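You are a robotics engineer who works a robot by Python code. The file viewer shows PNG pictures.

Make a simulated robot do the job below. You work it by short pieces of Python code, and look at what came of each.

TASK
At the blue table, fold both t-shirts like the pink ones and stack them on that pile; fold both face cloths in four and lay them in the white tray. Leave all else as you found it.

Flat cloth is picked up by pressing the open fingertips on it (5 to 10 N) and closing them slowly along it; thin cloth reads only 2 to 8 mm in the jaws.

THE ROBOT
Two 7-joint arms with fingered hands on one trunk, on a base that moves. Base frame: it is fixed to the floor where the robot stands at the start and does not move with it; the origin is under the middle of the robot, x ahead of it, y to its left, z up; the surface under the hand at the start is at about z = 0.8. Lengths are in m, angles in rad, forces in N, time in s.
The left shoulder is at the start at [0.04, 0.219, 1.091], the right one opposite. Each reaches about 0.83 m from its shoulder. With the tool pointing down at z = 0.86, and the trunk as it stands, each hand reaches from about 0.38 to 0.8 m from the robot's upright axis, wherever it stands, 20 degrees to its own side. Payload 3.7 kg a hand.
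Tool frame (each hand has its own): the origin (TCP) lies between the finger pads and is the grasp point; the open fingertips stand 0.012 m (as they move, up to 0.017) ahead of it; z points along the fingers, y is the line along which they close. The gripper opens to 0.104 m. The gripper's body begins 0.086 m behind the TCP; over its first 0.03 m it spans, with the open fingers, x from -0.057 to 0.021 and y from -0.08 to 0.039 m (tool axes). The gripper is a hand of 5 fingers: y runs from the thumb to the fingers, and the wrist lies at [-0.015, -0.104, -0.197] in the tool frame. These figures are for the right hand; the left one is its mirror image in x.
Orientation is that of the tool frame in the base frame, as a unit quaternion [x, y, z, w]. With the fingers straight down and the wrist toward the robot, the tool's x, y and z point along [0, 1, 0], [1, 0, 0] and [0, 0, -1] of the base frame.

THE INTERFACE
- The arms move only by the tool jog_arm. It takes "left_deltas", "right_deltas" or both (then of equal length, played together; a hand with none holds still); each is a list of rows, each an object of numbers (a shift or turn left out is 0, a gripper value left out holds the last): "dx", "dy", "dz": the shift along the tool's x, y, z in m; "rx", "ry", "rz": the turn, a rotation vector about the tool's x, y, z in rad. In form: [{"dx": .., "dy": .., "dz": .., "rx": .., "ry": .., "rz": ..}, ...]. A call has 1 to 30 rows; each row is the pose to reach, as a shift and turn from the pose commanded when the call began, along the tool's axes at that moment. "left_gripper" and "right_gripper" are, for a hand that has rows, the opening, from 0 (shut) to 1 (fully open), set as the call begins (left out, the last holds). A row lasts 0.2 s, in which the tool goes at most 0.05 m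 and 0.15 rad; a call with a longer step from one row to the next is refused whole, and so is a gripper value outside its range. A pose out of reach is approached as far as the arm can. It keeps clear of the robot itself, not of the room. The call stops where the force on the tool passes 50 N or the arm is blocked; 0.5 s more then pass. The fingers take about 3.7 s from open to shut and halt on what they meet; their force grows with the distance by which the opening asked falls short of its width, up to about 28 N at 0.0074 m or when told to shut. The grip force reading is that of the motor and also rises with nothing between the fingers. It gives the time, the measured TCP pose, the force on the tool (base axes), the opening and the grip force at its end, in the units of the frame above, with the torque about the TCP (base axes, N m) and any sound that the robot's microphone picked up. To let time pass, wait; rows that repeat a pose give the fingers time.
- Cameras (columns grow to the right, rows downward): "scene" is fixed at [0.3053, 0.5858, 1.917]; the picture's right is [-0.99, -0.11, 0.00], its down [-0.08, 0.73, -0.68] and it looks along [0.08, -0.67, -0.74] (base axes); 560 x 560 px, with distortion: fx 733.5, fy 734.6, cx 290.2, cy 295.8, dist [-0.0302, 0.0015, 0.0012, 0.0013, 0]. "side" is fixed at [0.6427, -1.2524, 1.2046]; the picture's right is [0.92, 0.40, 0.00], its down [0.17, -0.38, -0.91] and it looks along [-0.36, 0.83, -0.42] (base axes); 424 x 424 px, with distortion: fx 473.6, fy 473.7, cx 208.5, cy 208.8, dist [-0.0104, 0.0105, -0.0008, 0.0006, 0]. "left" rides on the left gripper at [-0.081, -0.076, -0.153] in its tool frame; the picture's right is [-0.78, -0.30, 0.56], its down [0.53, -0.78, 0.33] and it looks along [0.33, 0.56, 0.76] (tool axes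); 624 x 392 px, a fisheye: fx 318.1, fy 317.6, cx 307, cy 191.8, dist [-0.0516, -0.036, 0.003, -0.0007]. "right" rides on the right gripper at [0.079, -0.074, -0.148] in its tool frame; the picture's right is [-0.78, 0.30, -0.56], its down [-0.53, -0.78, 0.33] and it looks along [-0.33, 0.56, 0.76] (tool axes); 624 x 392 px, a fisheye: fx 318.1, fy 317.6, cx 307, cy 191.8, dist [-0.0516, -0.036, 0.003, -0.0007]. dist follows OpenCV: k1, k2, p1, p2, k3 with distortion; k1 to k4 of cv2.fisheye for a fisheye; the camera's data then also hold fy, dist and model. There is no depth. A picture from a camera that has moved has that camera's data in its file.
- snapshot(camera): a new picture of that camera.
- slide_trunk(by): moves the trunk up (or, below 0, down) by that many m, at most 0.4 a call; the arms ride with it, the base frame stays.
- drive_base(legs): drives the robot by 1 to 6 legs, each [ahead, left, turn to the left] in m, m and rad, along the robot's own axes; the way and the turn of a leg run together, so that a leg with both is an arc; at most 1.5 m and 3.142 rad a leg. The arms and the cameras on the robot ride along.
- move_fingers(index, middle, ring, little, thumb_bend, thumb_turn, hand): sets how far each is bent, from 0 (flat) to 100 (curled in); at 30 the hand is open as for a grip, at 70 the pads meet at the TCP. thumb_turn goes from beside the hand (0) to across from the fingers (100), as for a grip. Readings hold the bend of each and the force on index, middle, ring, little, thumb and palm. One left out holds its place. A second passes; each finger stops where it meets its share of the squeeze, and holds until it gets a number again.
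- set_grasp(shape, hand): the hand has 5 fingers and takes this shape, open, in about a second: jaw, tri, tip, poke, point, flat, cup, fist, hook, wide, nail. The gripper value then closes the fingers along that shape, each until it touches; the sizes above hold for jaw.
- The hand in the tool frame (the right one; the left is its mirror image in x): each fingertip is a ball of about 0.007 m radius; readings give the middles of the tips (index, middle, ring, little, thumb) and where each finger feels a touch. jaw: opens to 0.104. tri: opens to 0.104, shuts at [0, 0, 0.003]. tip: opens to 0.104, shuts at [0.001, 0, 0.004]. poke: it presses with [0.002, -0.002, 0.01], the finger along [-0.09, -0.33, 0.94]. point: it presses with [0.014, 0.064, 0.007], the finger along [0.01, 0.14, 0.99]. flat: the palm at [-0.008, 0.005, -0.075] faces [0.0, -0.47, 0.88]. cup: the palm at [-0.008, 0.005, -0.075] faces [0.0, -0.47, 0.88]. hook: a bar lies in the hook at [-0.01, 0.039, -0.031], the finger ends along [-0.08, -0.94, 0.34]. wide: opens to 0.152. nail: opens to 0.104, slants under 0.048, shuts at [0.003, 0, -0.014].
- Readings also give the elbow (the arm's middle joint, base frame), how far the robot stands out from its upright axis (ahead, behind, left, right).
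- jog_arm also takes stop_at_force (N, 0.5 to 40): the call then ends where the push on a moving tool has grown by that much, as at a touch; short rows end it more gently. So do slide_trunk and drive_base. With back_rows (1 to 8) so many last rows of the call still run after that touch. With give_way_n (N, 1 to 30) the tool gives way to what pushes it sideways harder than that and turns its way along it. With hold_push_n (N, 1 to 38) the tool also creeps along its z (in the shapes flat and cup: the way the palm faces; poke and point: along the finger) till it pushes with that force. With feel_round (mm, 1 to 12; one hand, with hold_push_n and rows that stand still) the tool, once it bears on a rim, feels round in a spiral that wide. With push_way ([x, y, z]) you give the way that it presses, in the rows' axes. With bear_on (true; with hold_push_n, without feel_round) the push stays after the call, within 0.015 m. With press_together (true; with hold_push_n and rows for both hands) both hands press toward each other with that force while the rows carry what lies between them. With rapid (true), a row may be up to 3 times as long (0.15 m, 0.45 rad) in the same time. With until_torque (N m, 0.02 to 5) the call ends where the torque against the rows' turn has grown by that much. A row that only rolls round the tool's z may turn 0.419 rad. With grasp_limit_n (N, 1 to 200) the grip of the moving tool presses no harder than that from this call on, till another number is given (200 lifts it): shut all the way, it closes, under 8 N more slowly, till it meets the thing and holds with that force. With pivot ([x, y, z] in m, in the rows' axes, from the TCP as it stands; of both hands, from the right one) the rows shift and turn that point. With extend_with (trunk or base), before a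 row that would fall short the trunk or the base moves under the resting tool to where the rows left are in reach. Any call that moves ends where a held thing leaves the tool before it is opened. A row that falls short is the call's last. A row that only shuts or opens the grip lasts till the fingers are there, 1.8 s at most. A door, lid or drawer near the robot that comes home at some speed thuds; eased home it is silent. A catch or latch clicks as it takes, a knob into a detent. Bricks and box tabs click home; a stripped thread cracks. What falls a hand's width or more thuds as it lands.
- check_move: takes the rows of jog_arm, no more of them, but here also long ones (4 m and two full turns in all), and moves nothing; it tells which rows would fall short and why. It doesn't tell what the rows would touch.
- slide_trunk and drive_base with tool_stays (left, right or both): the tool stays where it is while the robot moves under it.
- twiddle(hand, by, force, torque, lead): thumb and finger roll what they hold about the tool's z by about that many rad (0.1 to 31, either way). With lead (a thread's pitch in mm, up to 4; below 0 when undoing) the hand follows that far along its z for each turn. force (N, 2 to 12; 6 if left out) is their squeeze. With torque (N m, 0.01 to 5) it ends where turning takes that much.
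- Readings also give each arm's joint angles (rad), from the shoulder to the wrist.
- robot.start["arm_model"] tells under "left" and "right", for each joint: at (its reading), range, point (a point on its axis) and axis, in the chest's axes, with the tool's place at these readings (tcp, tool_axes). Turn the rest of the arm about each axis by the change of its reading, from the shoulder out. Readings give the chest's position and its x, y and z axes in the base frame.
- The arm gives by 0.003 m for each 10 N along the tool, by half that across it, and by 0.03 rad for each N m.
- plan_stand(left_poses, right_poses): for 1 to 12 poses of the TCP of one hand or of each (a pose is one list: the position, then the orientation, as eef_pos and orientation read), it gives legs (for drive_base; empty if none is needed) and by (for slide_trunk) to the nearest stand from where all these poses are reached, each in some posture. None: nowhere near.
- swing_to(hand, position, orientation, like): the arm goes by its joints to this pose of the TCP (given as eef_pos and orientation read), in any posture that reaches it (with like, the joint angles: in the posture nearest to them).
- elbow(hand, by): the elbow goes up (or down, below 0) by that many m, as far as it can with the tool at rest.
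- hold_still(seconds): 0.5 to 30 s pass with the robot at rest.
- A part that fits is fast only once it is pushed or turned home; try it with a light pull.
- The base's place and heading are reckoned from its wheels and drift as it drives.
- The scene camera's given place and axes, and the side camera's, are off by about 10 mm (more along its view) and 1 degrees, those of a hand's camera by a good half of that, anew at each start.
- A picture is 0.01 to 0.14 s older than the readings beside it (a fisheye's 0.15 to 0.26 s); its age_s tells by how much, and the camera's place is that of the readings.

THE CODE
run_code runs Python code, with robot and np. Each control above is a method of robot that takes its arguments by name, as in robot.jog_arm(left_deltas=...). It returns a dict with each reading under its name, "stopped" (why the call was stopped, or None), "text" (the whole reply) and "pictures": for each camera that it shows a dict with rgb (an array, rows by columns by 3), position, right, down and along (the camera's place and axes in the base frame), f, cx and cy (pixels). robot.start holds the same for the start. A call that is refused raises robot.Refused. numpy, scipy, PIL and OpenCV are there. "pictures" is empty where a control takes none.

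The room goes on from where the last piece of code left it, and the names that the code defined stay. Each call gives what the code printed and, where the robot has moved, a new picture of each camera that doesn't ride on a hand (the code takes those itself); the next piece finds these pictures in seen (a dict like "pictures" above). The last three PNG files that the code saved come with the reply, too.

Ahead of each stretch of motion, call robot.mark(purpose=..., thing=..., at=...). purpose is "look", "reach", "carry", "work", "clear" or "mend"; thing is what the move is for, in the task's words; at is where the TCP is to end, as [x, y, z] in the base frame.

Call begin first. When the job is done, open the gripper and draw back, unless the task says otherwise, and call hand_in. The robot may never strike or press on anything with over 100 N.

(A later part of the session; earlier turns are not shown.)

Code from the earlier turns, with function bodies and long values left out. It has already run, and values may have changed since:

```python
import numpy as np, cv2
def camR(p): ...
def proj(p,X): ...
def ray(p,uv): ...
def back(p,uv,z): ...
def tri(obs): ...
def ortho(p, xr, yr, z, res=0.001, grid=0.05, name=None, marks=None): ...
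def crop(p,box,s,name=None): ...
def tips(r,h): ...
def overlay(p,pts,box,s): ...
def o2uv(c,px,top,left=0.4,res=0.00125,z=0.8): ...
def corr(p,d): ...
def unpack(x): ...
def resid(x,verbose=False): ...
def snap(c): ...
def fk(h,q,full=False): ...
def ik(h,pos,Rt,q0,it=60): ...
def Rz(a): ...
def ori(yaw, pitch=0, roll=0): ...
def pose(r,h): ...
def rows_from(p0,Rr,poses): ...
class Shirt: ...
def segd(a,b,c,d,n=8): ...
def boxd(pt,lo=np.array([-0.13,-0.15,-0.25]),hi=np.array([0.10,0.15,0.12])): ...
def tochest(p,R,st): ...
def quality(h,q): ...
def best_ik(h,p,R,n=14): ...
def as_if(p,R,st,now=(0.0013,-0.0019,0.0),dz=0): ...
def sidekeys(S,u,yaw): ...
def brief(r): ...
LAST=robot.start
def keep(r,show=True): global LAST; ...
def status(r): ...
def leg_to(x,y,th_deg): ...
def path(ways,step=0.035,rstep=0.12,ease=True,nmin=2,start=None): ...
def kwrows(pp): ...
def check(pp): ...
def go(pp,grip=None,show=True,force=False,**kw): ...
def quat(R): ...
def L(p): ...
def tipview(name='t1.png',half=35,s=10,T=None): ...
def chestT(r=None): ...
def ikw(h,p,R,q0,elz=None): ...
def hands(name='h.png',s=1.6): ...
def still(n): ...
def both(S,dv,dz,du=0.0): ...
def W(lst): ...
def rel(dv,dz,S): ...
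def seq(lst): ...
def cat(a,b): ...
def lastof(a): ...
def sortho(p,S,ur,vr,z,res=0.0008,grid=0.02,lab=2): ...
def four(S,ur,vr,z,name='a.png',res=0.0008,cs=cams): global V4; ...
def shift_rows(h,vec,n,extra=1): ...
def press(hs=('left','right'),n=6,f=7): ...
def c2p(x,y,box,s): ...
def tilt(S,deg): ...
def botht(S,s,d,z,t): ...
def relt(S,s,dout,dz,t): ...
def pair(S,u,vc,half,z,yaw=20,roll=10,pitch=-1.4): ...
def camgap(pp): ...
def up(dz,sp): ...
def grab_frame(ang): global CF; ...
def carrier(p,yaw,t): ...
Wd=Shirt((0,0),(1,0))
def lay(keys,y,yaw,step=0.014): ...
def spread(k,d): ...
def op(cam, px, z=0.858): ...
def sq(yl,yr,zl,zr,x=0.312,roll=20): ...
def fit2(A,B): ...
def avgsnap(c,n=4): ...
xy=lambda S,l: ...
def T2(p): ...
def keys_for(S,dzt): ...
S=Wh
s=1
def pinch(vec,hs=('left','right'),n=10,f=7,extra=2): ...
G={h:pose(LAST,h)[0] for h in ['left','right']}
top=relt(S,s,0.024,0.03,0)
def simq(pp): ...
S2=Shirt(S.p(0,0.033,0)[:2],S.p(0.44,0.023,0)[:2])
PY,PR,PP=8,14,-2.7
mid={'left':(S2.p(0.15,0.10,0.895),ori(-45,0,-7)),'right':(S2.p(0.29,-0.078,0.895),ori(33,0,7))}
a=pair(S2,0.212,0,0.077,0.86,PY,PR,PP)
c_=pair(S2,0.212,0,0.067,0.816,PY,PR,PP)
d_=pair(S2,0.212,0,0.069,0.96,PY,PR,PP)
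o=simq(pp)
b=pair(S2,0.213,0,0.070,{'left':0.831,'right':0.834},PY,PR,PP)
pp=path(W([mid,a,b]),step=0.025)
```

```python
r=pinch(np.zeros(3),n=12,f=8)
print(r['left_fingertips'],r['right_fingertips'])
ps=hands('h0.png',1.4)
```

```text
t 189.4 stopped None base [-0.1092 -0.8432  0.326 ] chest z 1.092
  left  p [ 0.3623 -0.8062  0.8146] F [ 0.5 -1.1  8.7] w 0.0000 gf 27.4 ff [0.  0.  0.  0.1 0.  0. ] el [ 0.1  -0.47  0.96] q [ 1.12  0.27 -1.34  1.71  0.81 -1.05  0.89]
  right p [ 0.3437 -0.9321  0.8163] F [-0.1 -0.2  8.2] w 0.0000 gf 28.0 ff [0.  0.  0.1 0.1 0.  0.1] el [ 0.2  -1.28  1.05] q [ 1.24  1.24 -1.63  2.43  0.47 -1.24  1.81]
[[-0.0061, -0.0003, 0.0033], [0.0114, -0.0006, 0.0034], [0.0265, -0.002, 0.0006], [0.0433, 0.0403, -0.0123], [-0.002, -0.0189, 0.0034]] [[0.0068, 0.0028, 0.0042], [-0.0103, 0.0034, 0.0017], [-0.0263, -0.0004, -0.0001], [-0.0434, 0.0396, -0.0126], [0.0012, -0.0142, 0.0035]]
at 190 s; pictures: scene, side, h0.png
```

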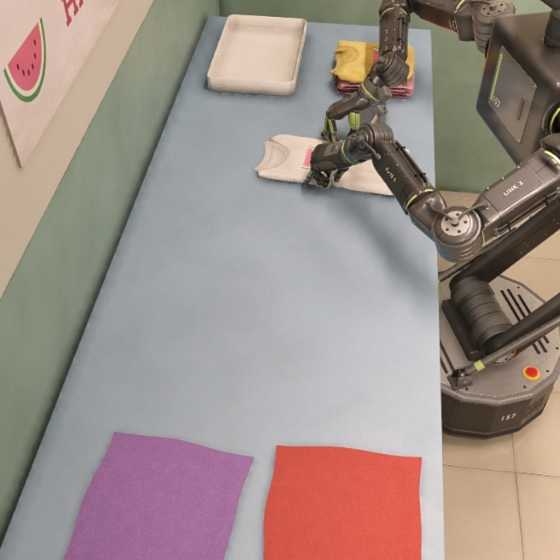

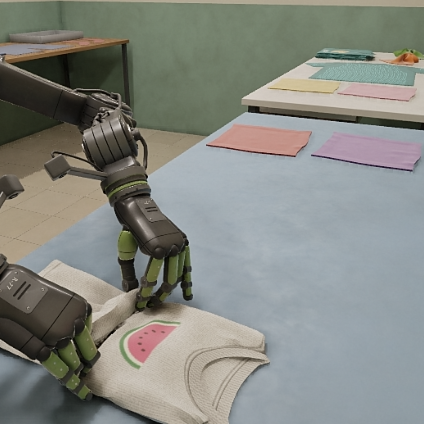

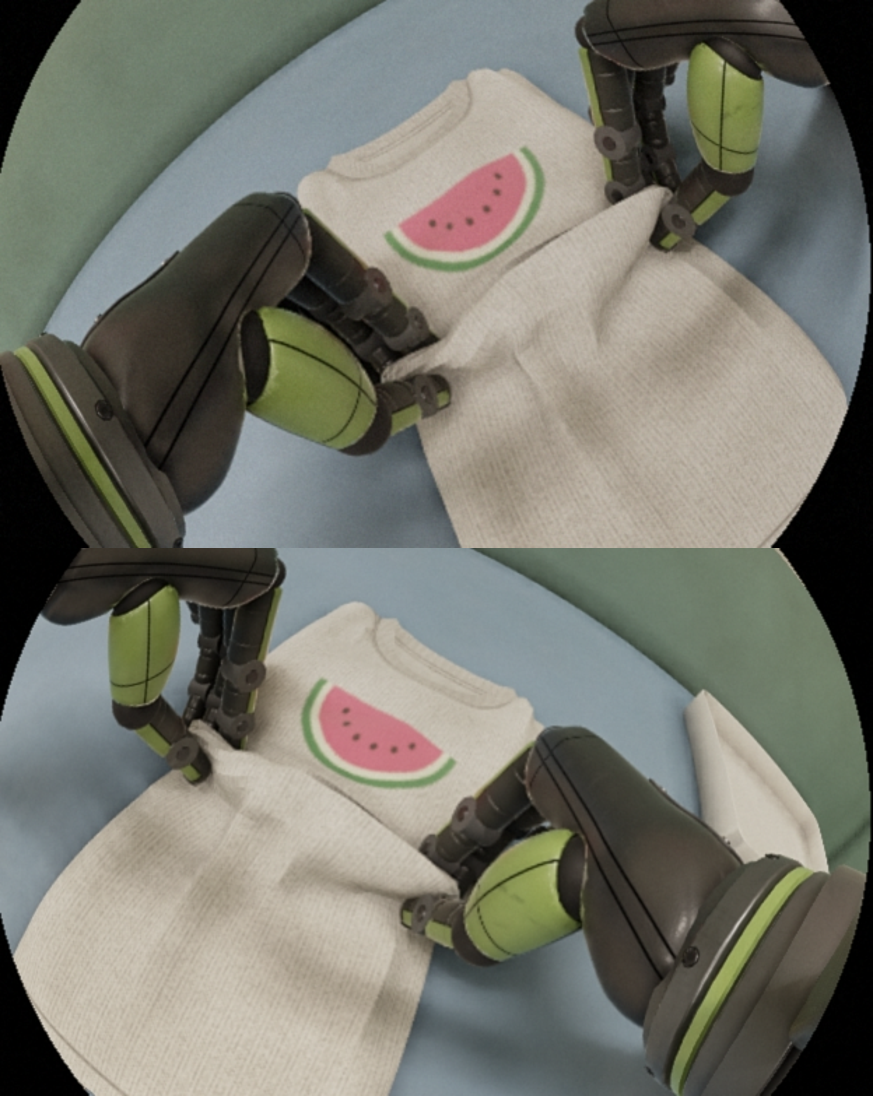

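```python
P0={h:pose(LAST,h) for h in ['left','right']}
def up(dz,sp,du=0): return {h:(P0[h][0]+np.r_[S2.v*sp*(1 if h=='left' else -1)+S2.u*du,dz],P0[h][1]) for h in P0}
robot.mark(purpose='work',thing='white t-shirt, fold in half',at=L(P0['right'][0]+[0.015,0,0.28]))
pp=path(W([up(0.03,0.002,0.002),up(0.15,0.004,0.018)]),step=0.018); print(camgap(pp).min())
r=go(pp)
sd=avgsnap('side',2); crop(sd,(0,100,340,424),3,'a.png')
assert min(r['left_grip_force'],r['right_grip_force'])>15
r=keep(robot.slide_trunk(by=0.135))
ps=hands('h0.png',1.4)
sd=avgsnap('side',2); crop(sd,(0,20,340,424),2.8,'c.png');
```

```text
0.07
t 192.7 stopped None base [-0.1092 -0.8433  0.326 ] chest z 1.094
  left  p [ 0.3815 -0.8032  0.9598] F [-0.4 -0.5  0. ] w 0.0000 gf 27.9 ff [0.  0.  0.  0.  0.  0.1] el [ 0.14 -0.48  1.04] q [ 1.38  0.22 -1.18  1.67  1.08 -1.27  0.85]
  right p [ 0.3618 -0.9379  0.9619] F [-0.5  0.5 -0.5] w 0.0000 gf 27.4 ff [0.  0.  0.1 0.1 0.  0. ] el [ 0.2  -1.29  1.1 ] q [ 1.59  1.27 -1.37  2.41  1.06 -1.43  1.56]
t 195.6 stopped None base [-0.1092 -0.8432  0.326 ] chest z 1.225
  left  p [ 0.3822 -0.803   1.0938] F [-0.5 -0.4 -0.2] w 0.0000 gf 28.4 ff [0.  0.  0.1 0.1 0.  0. ] el [ 0.14 -0.48  1.18] q [ 1.39  0.22 -1.19  1.67  1.09 -1.27  0.85]
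  right p [ 0.3616 -0.9381  1.0961] F [-0.1  0.5 -0.3] w 0.0000 gf 28.5 ff [0.1 0.1 0.1 0.  0.  0.1] el [ 0.2  -1.29  1.24] q [ 1.62  1.27 -1.39  2.42  1.08 -1.43  1.56]
at 197 s; pictures: scene, side, a.png, h0.png, c.png
```

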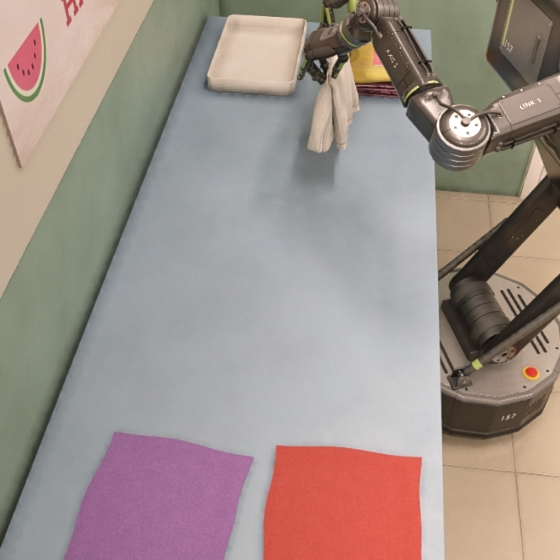

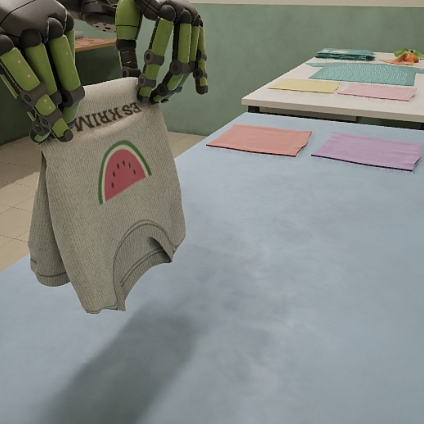

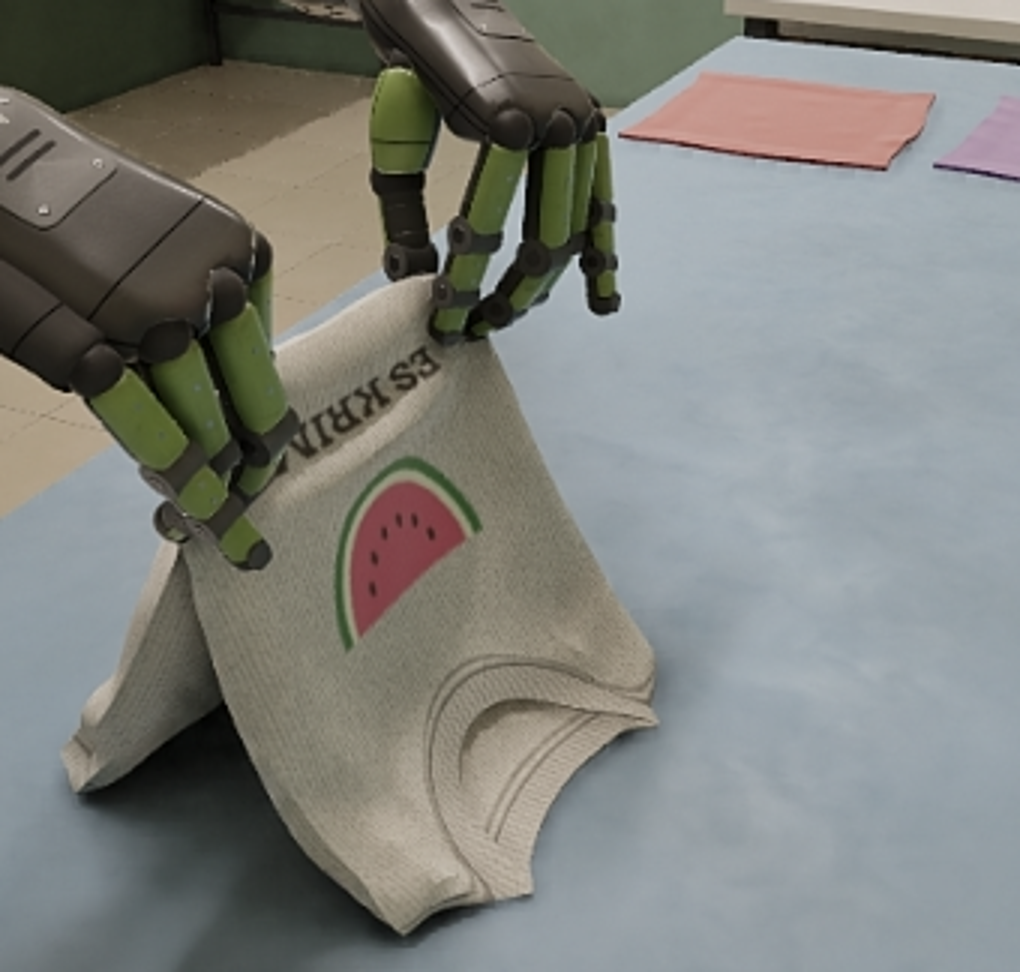

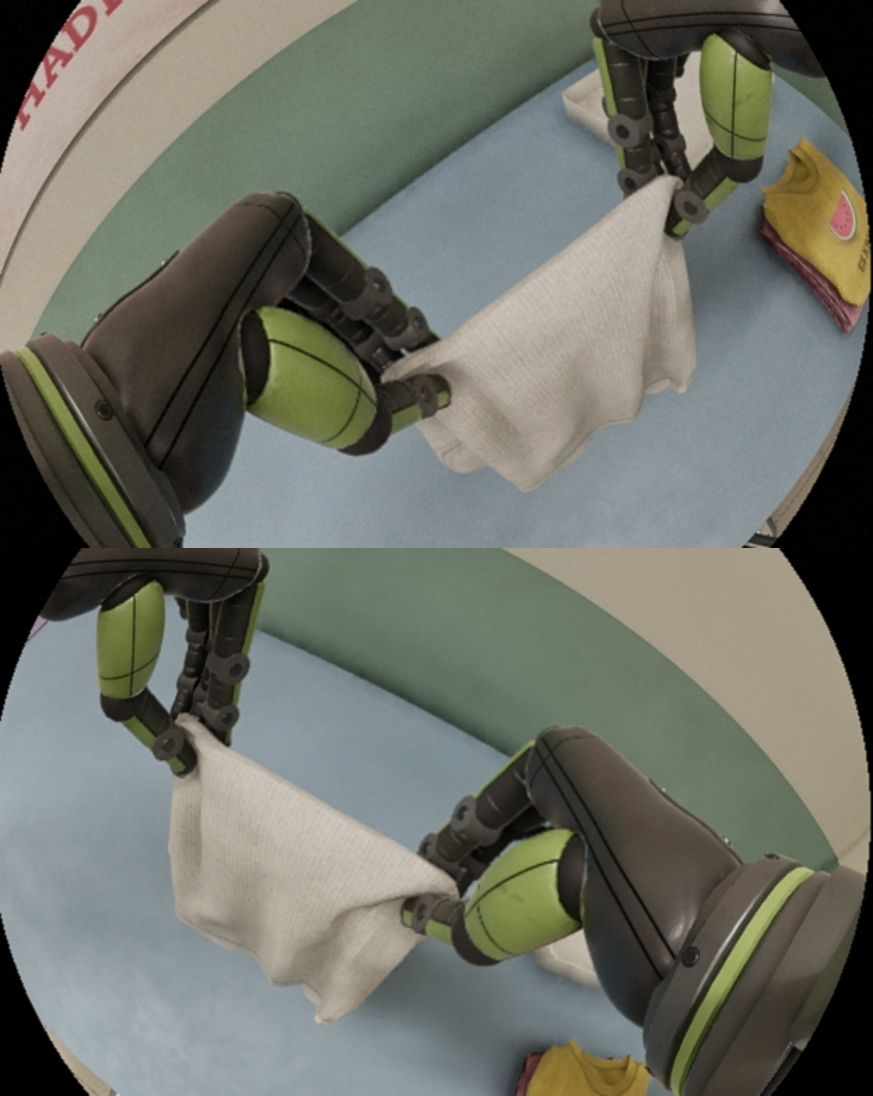

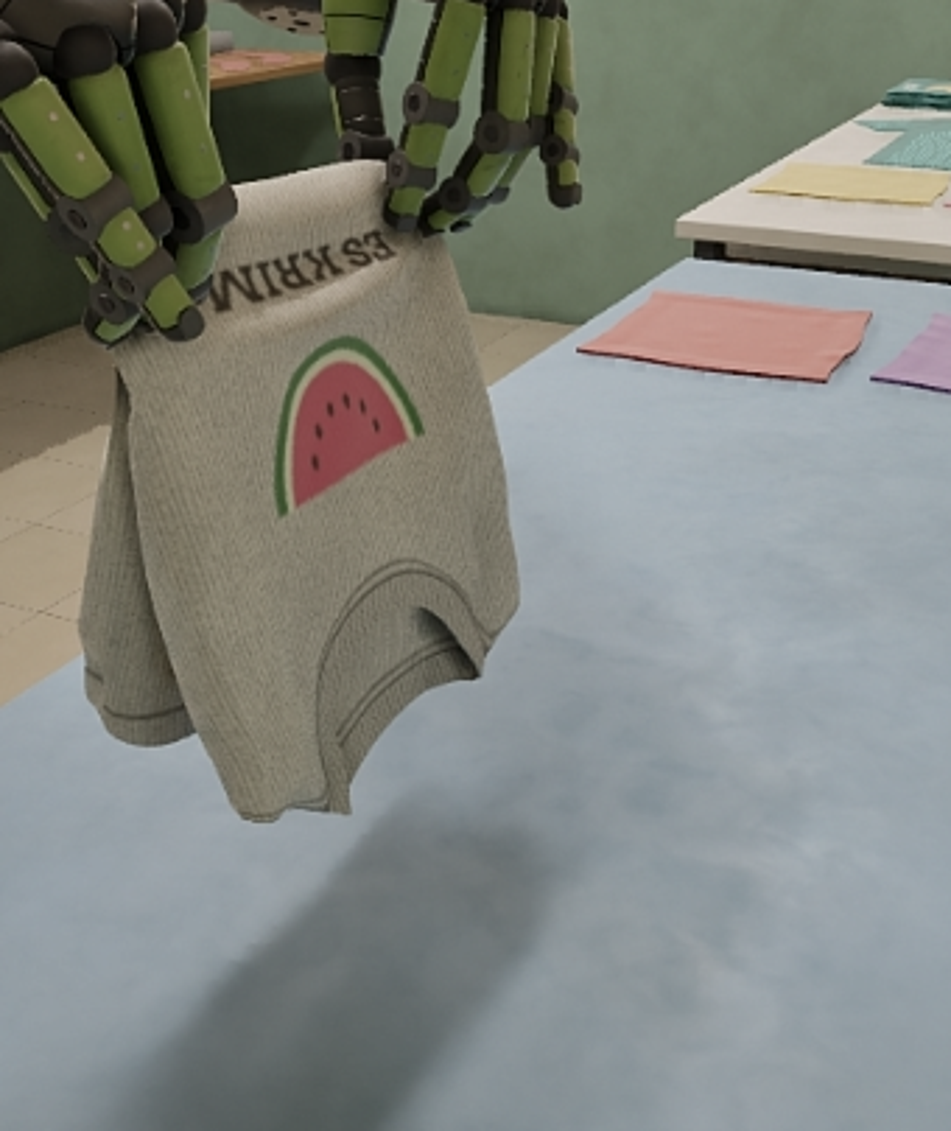

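```python
grab_frame(S2.ang)
now=(LAST['robot x, y, heading'][0],LAST['robot x, y, heading'][1],np.degrees(LAST['robot x, y, heading'][2]))
stP=(-0.28,-1.18,-1.5)
k=carrier([0.385,-1.262,1.12],0,8)
tg={h:as_if(*k[h],stP,now) for h in k}
m=(tg['left'][0]+tg['right'][0])/2; m0=(pose(LAST,'left')[0]+pose(LAST,'right')[0])/2
pre=[carrier(m0+(m-m0)*f,S2.ang+(now[2]-stP[2]-S2.ang)*f,8*f) for f in (0.33,0.66,1.0)]
keys=[carrier([x,-1.258,z],0,t) for x,z,t in [(0.40,1.06,12),(0.40,1.04,16),(0.33,1.02,26),(0.25,0.99,33),(0.19,0.90,40),(0.145,0.95,34)]]
full=path(W(pre+[{h:as_if(*k[h],stP,now) for h in k} for k in keys]),step=0.03)
print(check(full)); o=simq(full)
for h in o:
    for q,el,e in o[h][::4]+o[h][-3:]: print(h,q.round(2),(Rz(np.radians(stP[2]-now[2]))@(el-[now[0],now[1],0])+[stP[0],stP[1],0]).round(2),round(e,4))
```

```text
mid [ 0.3719 -0.8706  1.095 ]
[('every row is in reach', '')]
left [ 1.39  0.23 -1.19  1.66  1.08 -1.26  0.85] [ 0.08 -0.92  1.18] 0.0002
left [ 1.41  0.3  -1.16  1.53  1.   -1.22  0.86] [ 0.07 -0.9   1.18] 0.0
left [ 1.45  0.3  -1.16  1.31  0.92 -1.16  0.86] [ 0.08 -0.9   1.19] 0.0
left [ 1.28  0.33 -1.23  1.33  0.6  -0.93  1.01] [ 0.06 -0.89  1.14] 0.0001
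left [ 1.01  0.51 -1.29  1.91  0.01 -1.11  1.36] [ 0.02 -0.83  1.08] 0.0
left [ 0.71  0.54 -1.43  1.98 -0.56 -1.13  1.59] [-0.04 -0.82  1.01] 0.0
left [ 0.67  0.55 -1.43  2.24 -0.49 -1.35  1.46] [-0.05 -0.82  1.01] 0.0
left [ 0.64  0.55 -1.46  2.04 -0.65 -1.19  1.59] [-0.06 -0.82  1.  ] 0.0
left [ 0.66  0.56 -1.44  2.17 -0.55 -1.28  1.51] [-0.06 -0.82  1.01] 0.0
left [ 0.67  0.55 -1.43  2.24 -0.49 -1.35  1.46] [-0.05 -0.82  1.01] 0.0
right [ 1.62  1.24 -1.4   2.37  1.06 -1.4   1.53] [-0.13 -1.7   1.23] 0.0
right [ 1.6   0.98 -1.42  1.98  1.06 -1.2   1.23] [-0.06 -1.66  1.23] 0.0
right [ 1.6   0.67 -1.41  1.45  1.2  -0.98  0.8 ] [ 0.01 -1.59  1.24] 0.0001
right [ 1.42  0.64 -1.46  1.39  0.94 -0.67  0.85] [ 0.02 -1.58  1.19] 0.0002
right [ 1.07  0.9  -1.33  1.99  0.14 -0.77  1.37] [-0.06 -1.65  1.13] 0.0
right [ 0.62  0.94 -1.29  2.08 -0.59 -0.78  1.71] [-0.13 -1.65  1.06] 0.0001
right [ 0.59  1.06 -1.3   2.36 -0.47 -0.94  1.61] [-0.15 -1.67  1.09] 0.0
right [ 0.53  0.98 -1.3   2.15 -0.7  -0.83  1.75] [-0.15 -1.66  1.06] 0.0
right [ 0.56  1.03 -1.3   2.28 -0.56 -0.89  1.66] [-0.15 -1.67  1.08] 0.0
right [ 0.59  1.06 -1.3   2.36 -0.47 -0.94  1.61] [-0.15 -1.67  1.09] 0.0
at 197 s; pictures: scene, side
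```

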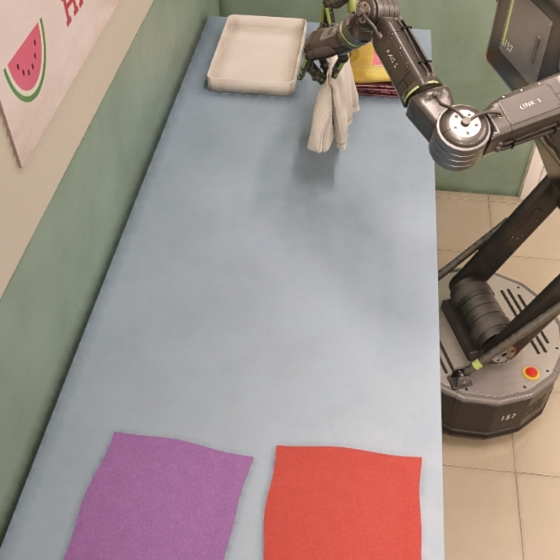

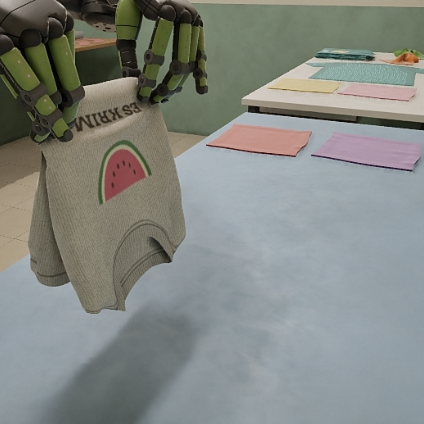

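```python
stP=(-0.285,-1.145,-1.0)
k=carrier([0.385,-1.255,1.12],0,8)
tg={h:as_if(*k[h],stP,now) for h in k}
m=(tg['left'][0]+tg['right'][0])/2
pre=[carrier(m0+(m-m0)*f,S2.ang+(now[2]-stP[2]-S2.ang)*f,8*f) for f in (0.33,0.66,1.0)]
full=path(W(pre+[{h:as_if(*k[h],stP,now) for h in k} for k in keys]),step=0.03); c=check(full); print(c); assert 'short' not in str(c)
robot.mark(purpose='carry',thing='white t-shirt to the pink pile',at=[0.188,-1.32,0.90])
pp=path(W(pre),step=0.028); print(camgap(pp).min())
r=go(pp)
leg=leg_to(*stP); print(leg)
r=keep(robot.drive_base(legs=[leg])); print(r['stands out'])
ps=hands('h0.png',1.6)
four(Wd,(0.12,0.52),(-1.45,-1.0),0.858,cs=['left','right'],res=0.00065)
sc=avgsnap('scene',4); crop(sc,(295,0,445,110),9,'c.png');
```

```text
[('every row is in reach', '')]
0.078
t 199.6 stopped None base [-0.1092 -0.8432  0.326 ] chest z 1.227
  left  p [ 0.5362 -0.6567  1.1207] F [-0.6 -0.4 -0.4] w 0.0000 gf 28.0 ff [0.  0.  0.1 0.  0.1 0. ] el [ 0.14 -0.48  1.2 ] q [ 1.46  0.19 -1.15  1.19  0.84 -1.15  0.88]
  right p [ 0.5819 -0.7868  1.1214] F [-0.5  0.2 -0.4] w 0.0000 gf 28.1 ff [0.  0.1 0.  0.  0.  0.1] el [ 0.3  -1.13  1.23] q [ 1.57  0.67 -1.35  1.32  1.28 -0.94  0.6 ]
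[-0.22117279543046053, -0.2725394150848133, -0.34345329251994333]
t 202.9 stopped None base [-0.281  -1.1467 -0.021 ] chest z 1.227
  left  p [ 0.3894 -1.1921  1.1203] F [-0.3 -0.4 -0.2] w 0.0000 gf 28.3 ff [0.1 0.  0.1 0.  0.  0. ] el [ 0.08 -0.89  1.2 ] q [ 1.46  0.19 -1.15  1.19  0.84 -1.15  0.89]
  right p [ 0.3883 -1.3294  1.1212] F [-0.3  0.5 -0.2] w 0.0000 gf 28.4 ff [0.  0.1 0.1 0.  0.1 0. ] el [ 0.01 -1.55  1.23] q [ 1.57  0.67 -1.35  1.32  1.28 -0.94  0.6 ]
[0.73, 0.29, 0.34, 0.47]
at 206 s; pictures: scene, side, h0.png, a.png, c.png
```

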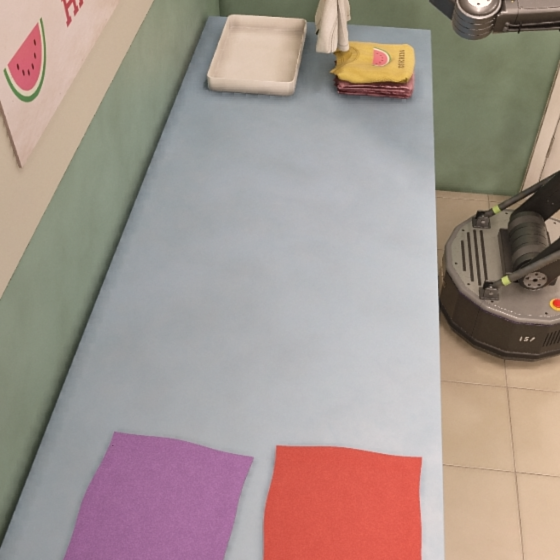

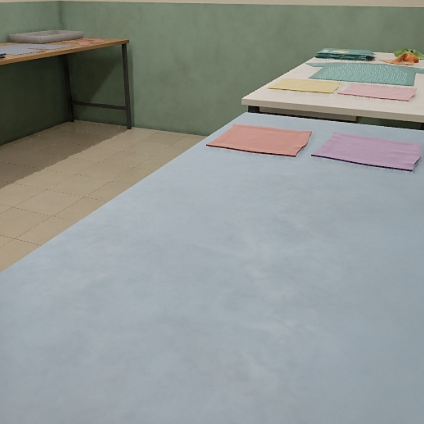

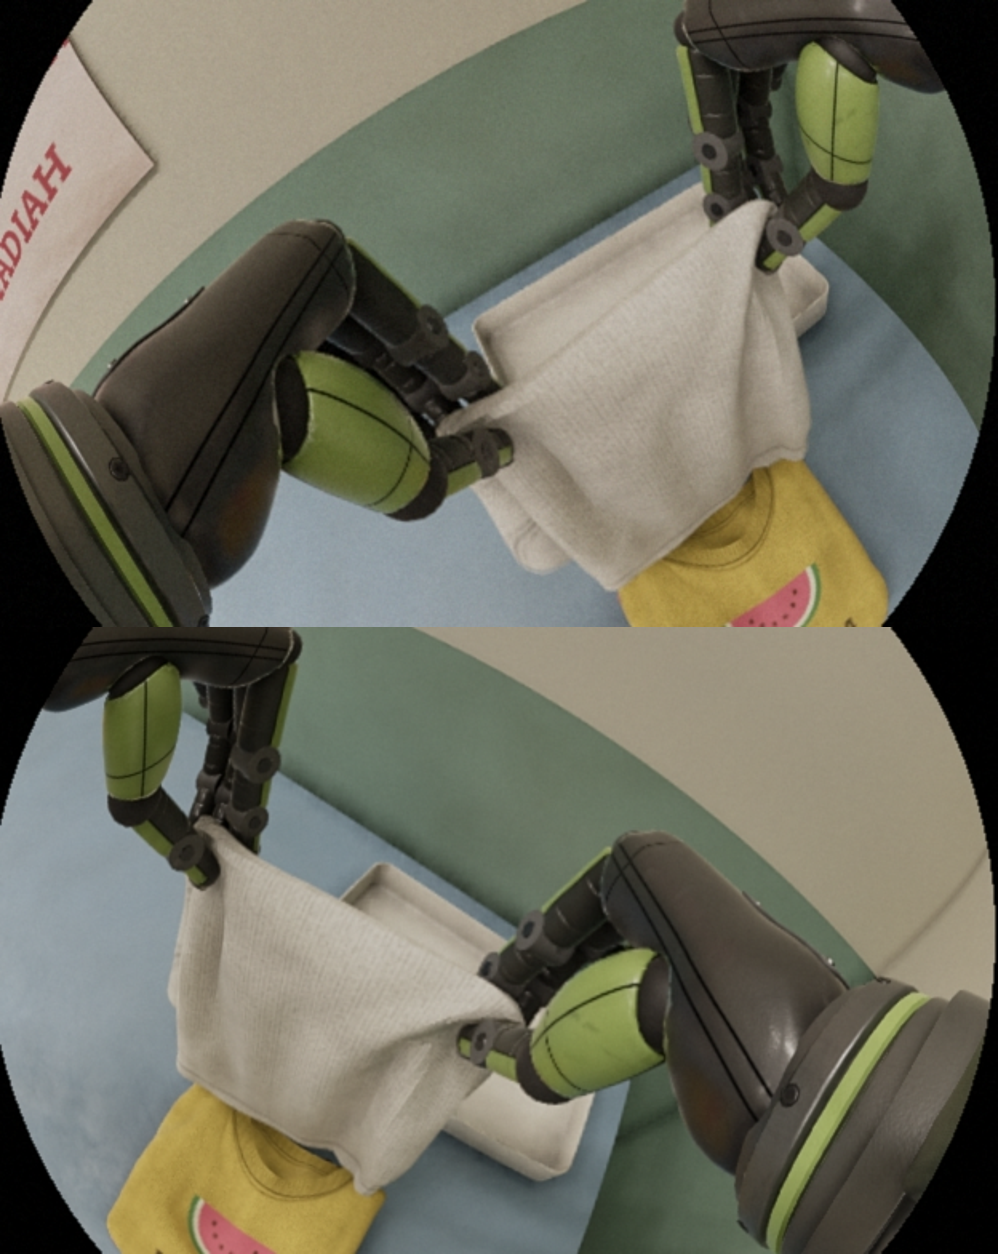

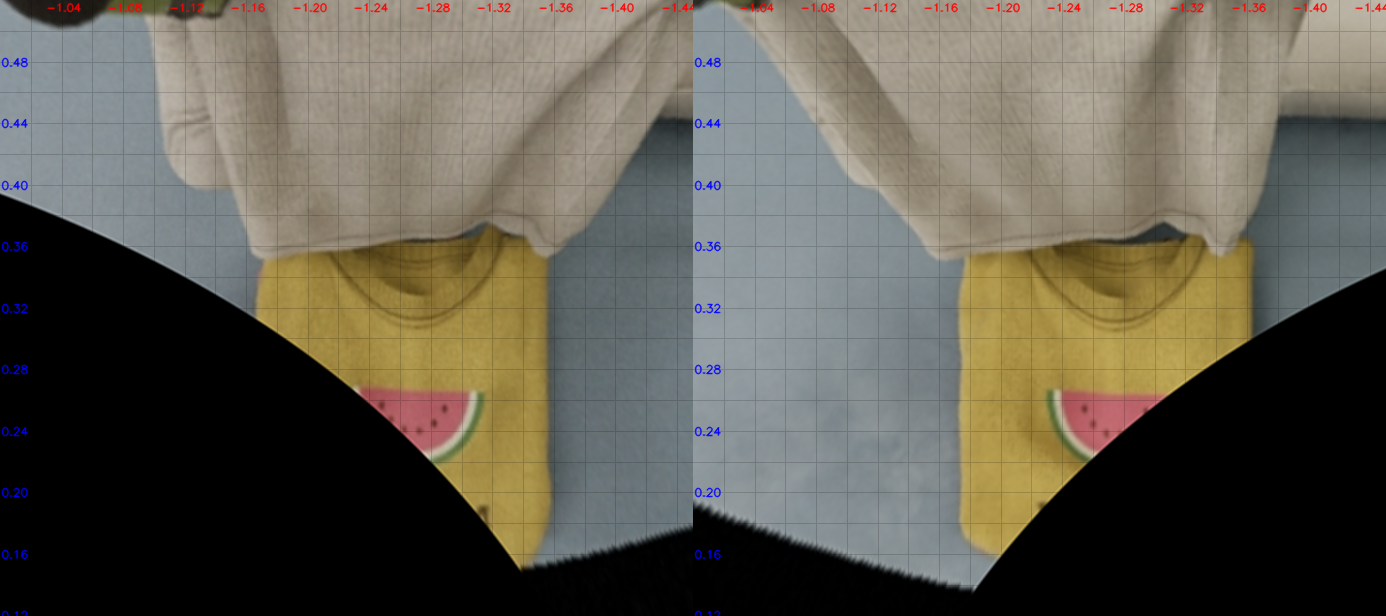

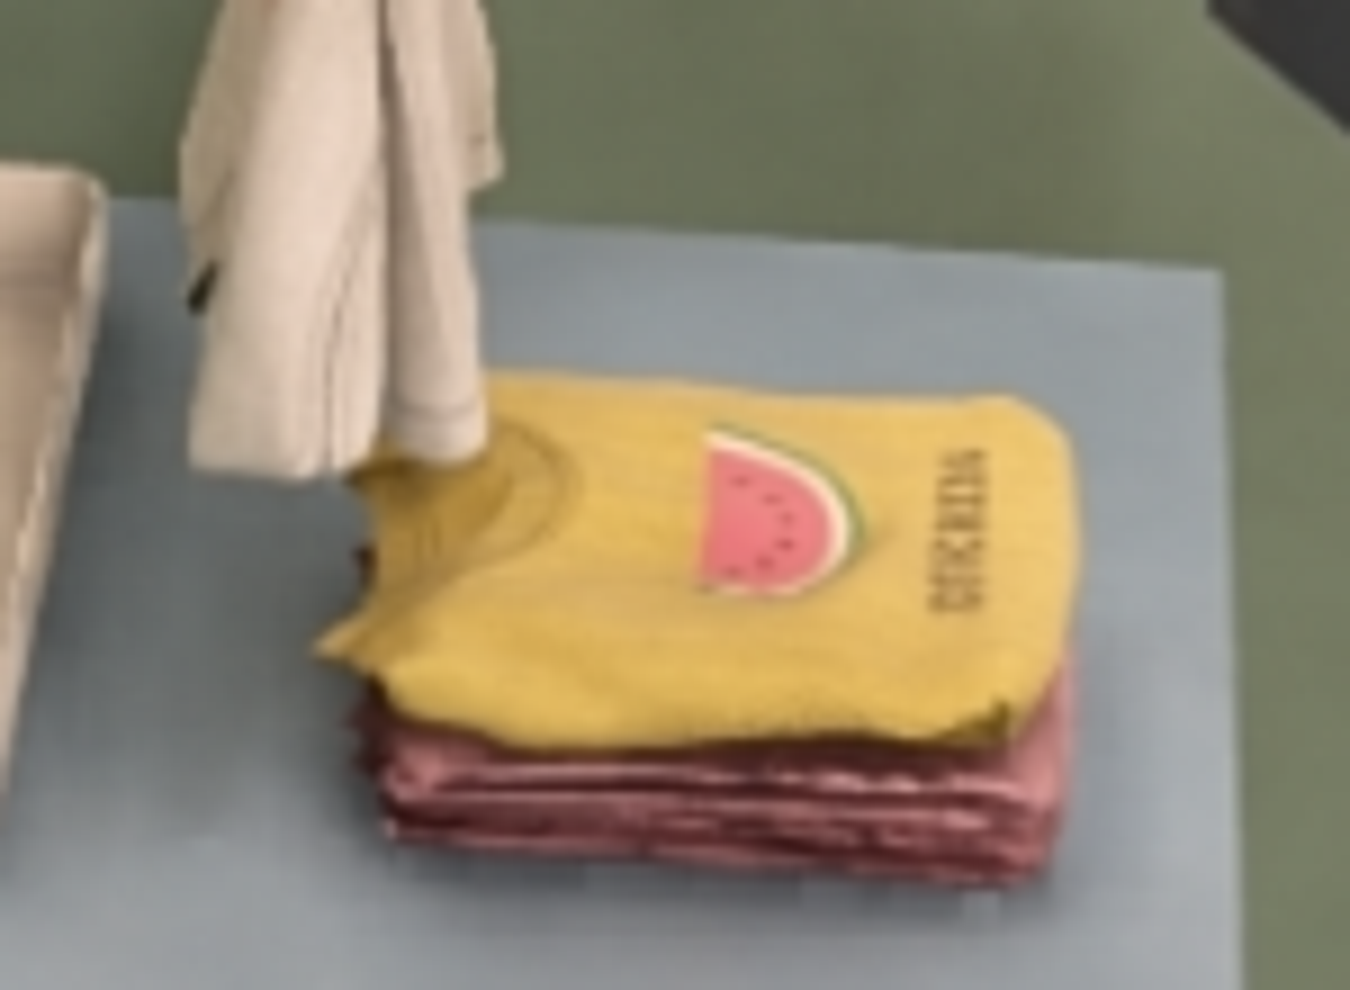

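```python
yP=-1.265
k1=[(0.388,1.07,12),(0.384,1.031,15),(0.345,1.025,20),(0.30,1.018,26)]
k2=[(0.26,0.998,31),(0.225,0.967,36),(0.197,0.930,39),(0.182,0.899,40)]
print(check(lay(k1+k2,yP,0)))
pp=lay(k1,yP,0); print(camgap(pp).min())
r=go(pp)
ps=hands('h0.png',1.6)
sc=avgsnap('scene',4); crop(sc,(295,0,445,110),9,'c.png');
```

```text
[('every row is in reach', '')]
0.077
t 209.1 stopped None base [-0.281  -1.1466 -0.021 ] chest z 1.227
  left  p [ 0.3009 -1.1964  1.0175] F [-0.4 -0.1  0.1] w 0.0000 gf 27.5 ff [0.2 0.1 0.1 0.1 0.1 0.1] el [ 0.04 -0.84  1.1 ] q [ 1.1   0.37 -1.3   1.78  0.13 -1.16  1.34]
  right p [ 0.2995 -1.3334  1.0186] F [-0.5  0.8 -0.2] w 0.0000 gf 28.5 ff [0.1 0.  0.  0.  0.  0. ] el [-0.08 -1.62  1.14] q [ 1.09  0.98 -1.25  1.92  0.42 -0.68  1.15]
at 210 s; pictures: scene, side, h0.png, c.png
```

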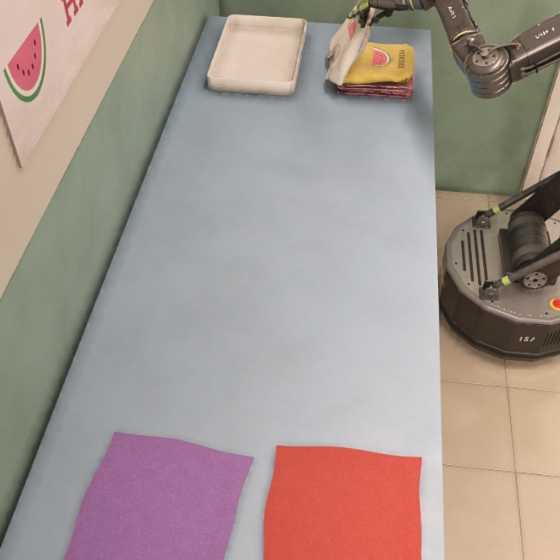

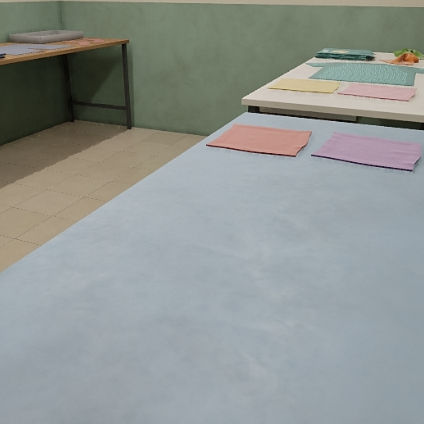

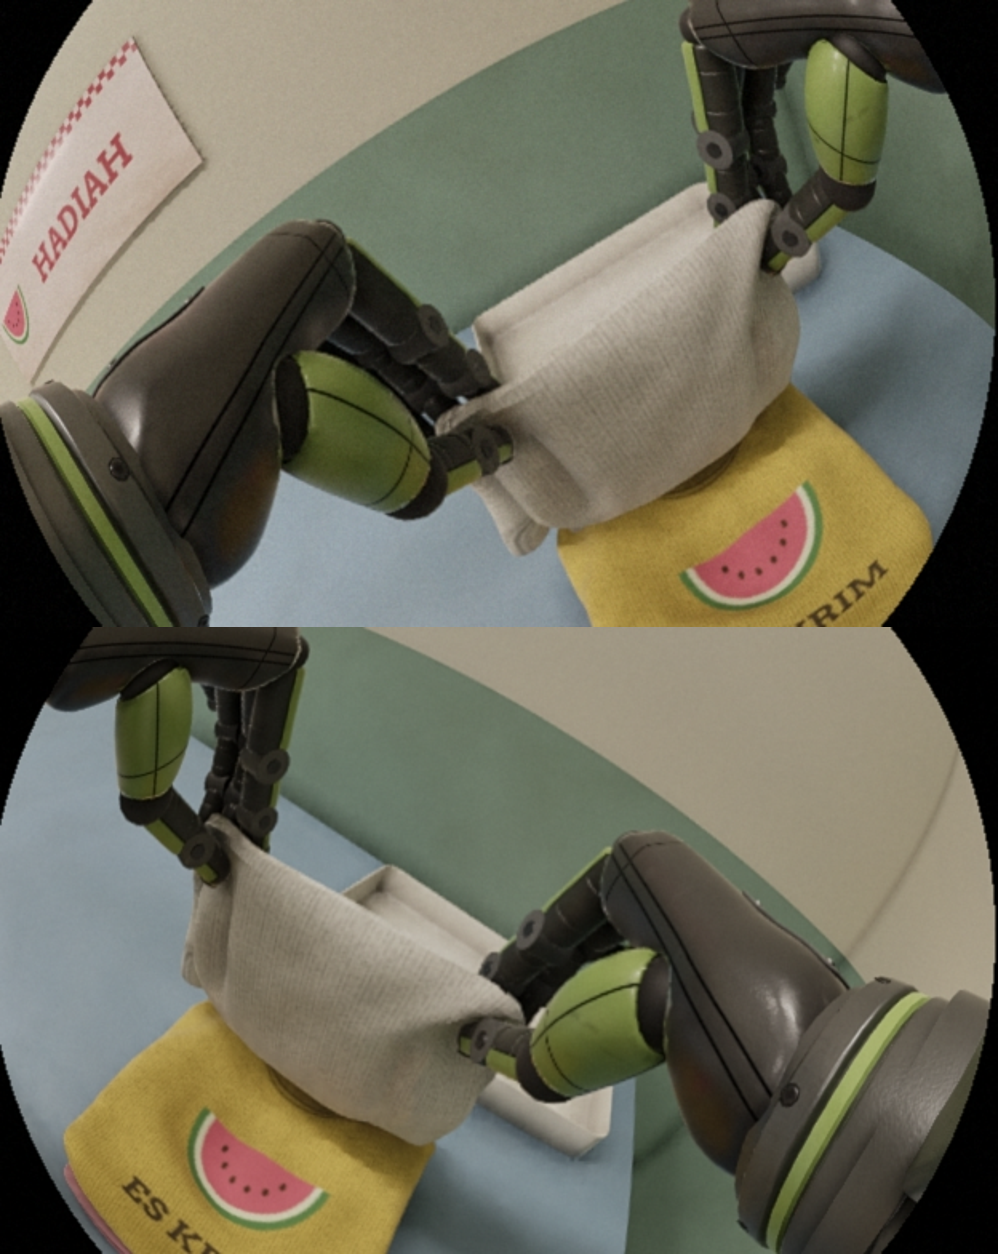

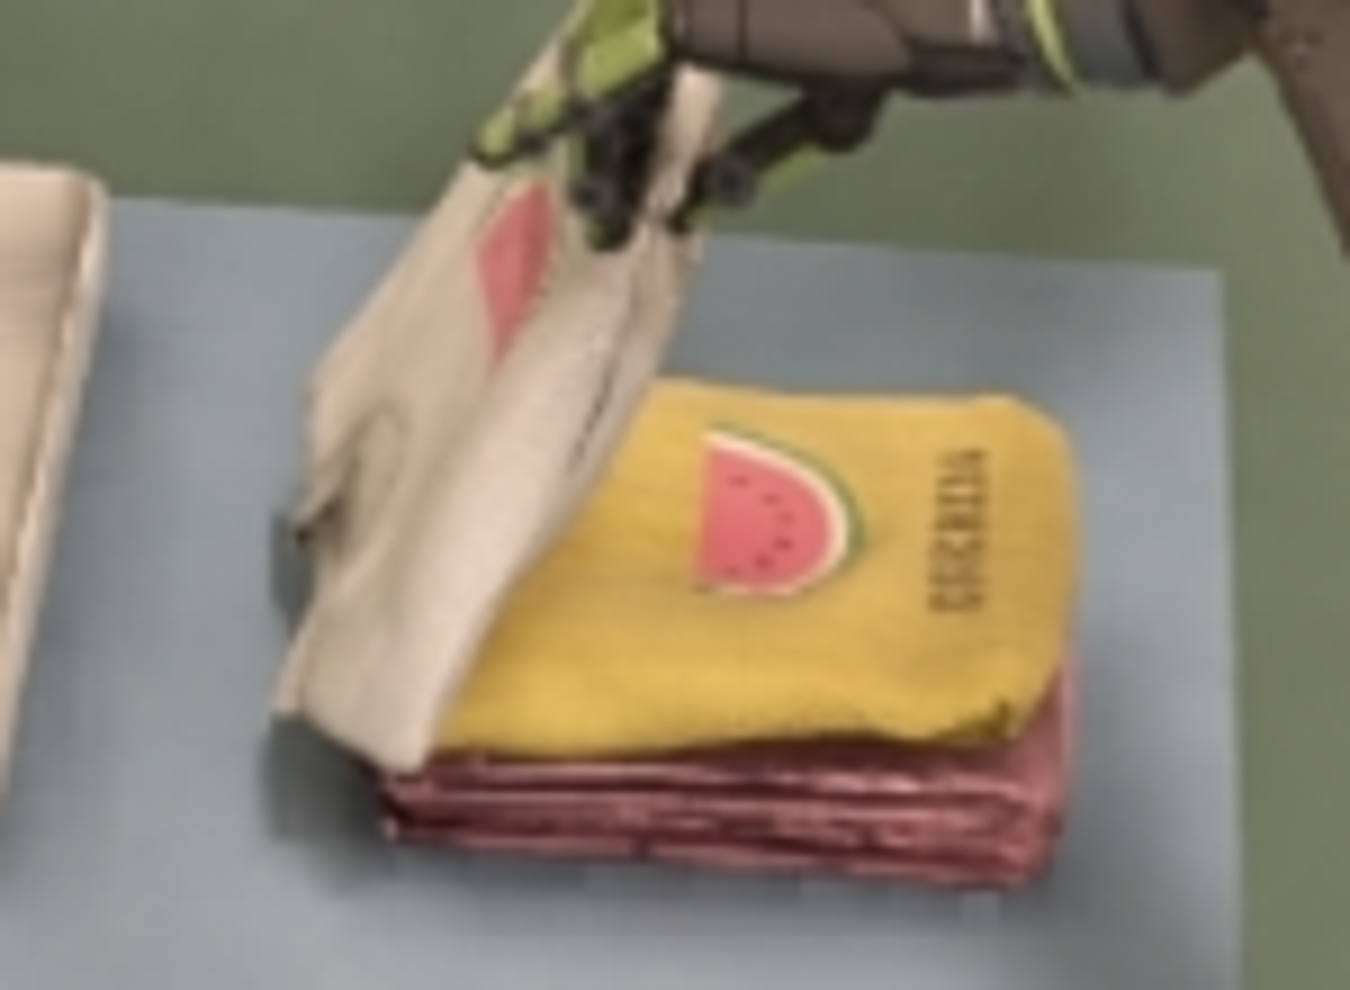

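```python
pp=lay(k2,yP-0.001,-0.5,step=0.012)
r=go(pp)
ps=hands('h0.png',1.6)
sc=avgsnap('scene',4); crop(sc,(295,0,445,110),9,'c.png');
```

```text
t 213.2 stopped None base [-0.281  -1.1466 -0.021 ] chest z 1.227
  left  p [ 0.1836 -1.1973  0.898 ] F [0.2 0.  0.8] w 0.0000 gf 27.8 ff [0.1 0.  0.1 0.  0.  0.1] el [-0.04 -0.82  1.  ] q [ 0.7   0.41 -1.55  1.9  -0.68 -1.22  1.65]
  right p [ 0.1794 -1.3335  0.8995] F [-0.4  0.9  0.3] w 0.0000 gf 28.5 ff [0.1 0.1 0.  0.1 0.  0.1] el [-0.19 -1.63  1.06] q [ 0.33  1.03 -1.08  2.08 -0.84 -0.68  1.85]
at 220 s; pictures: scene, side, h0.png, c.png
```

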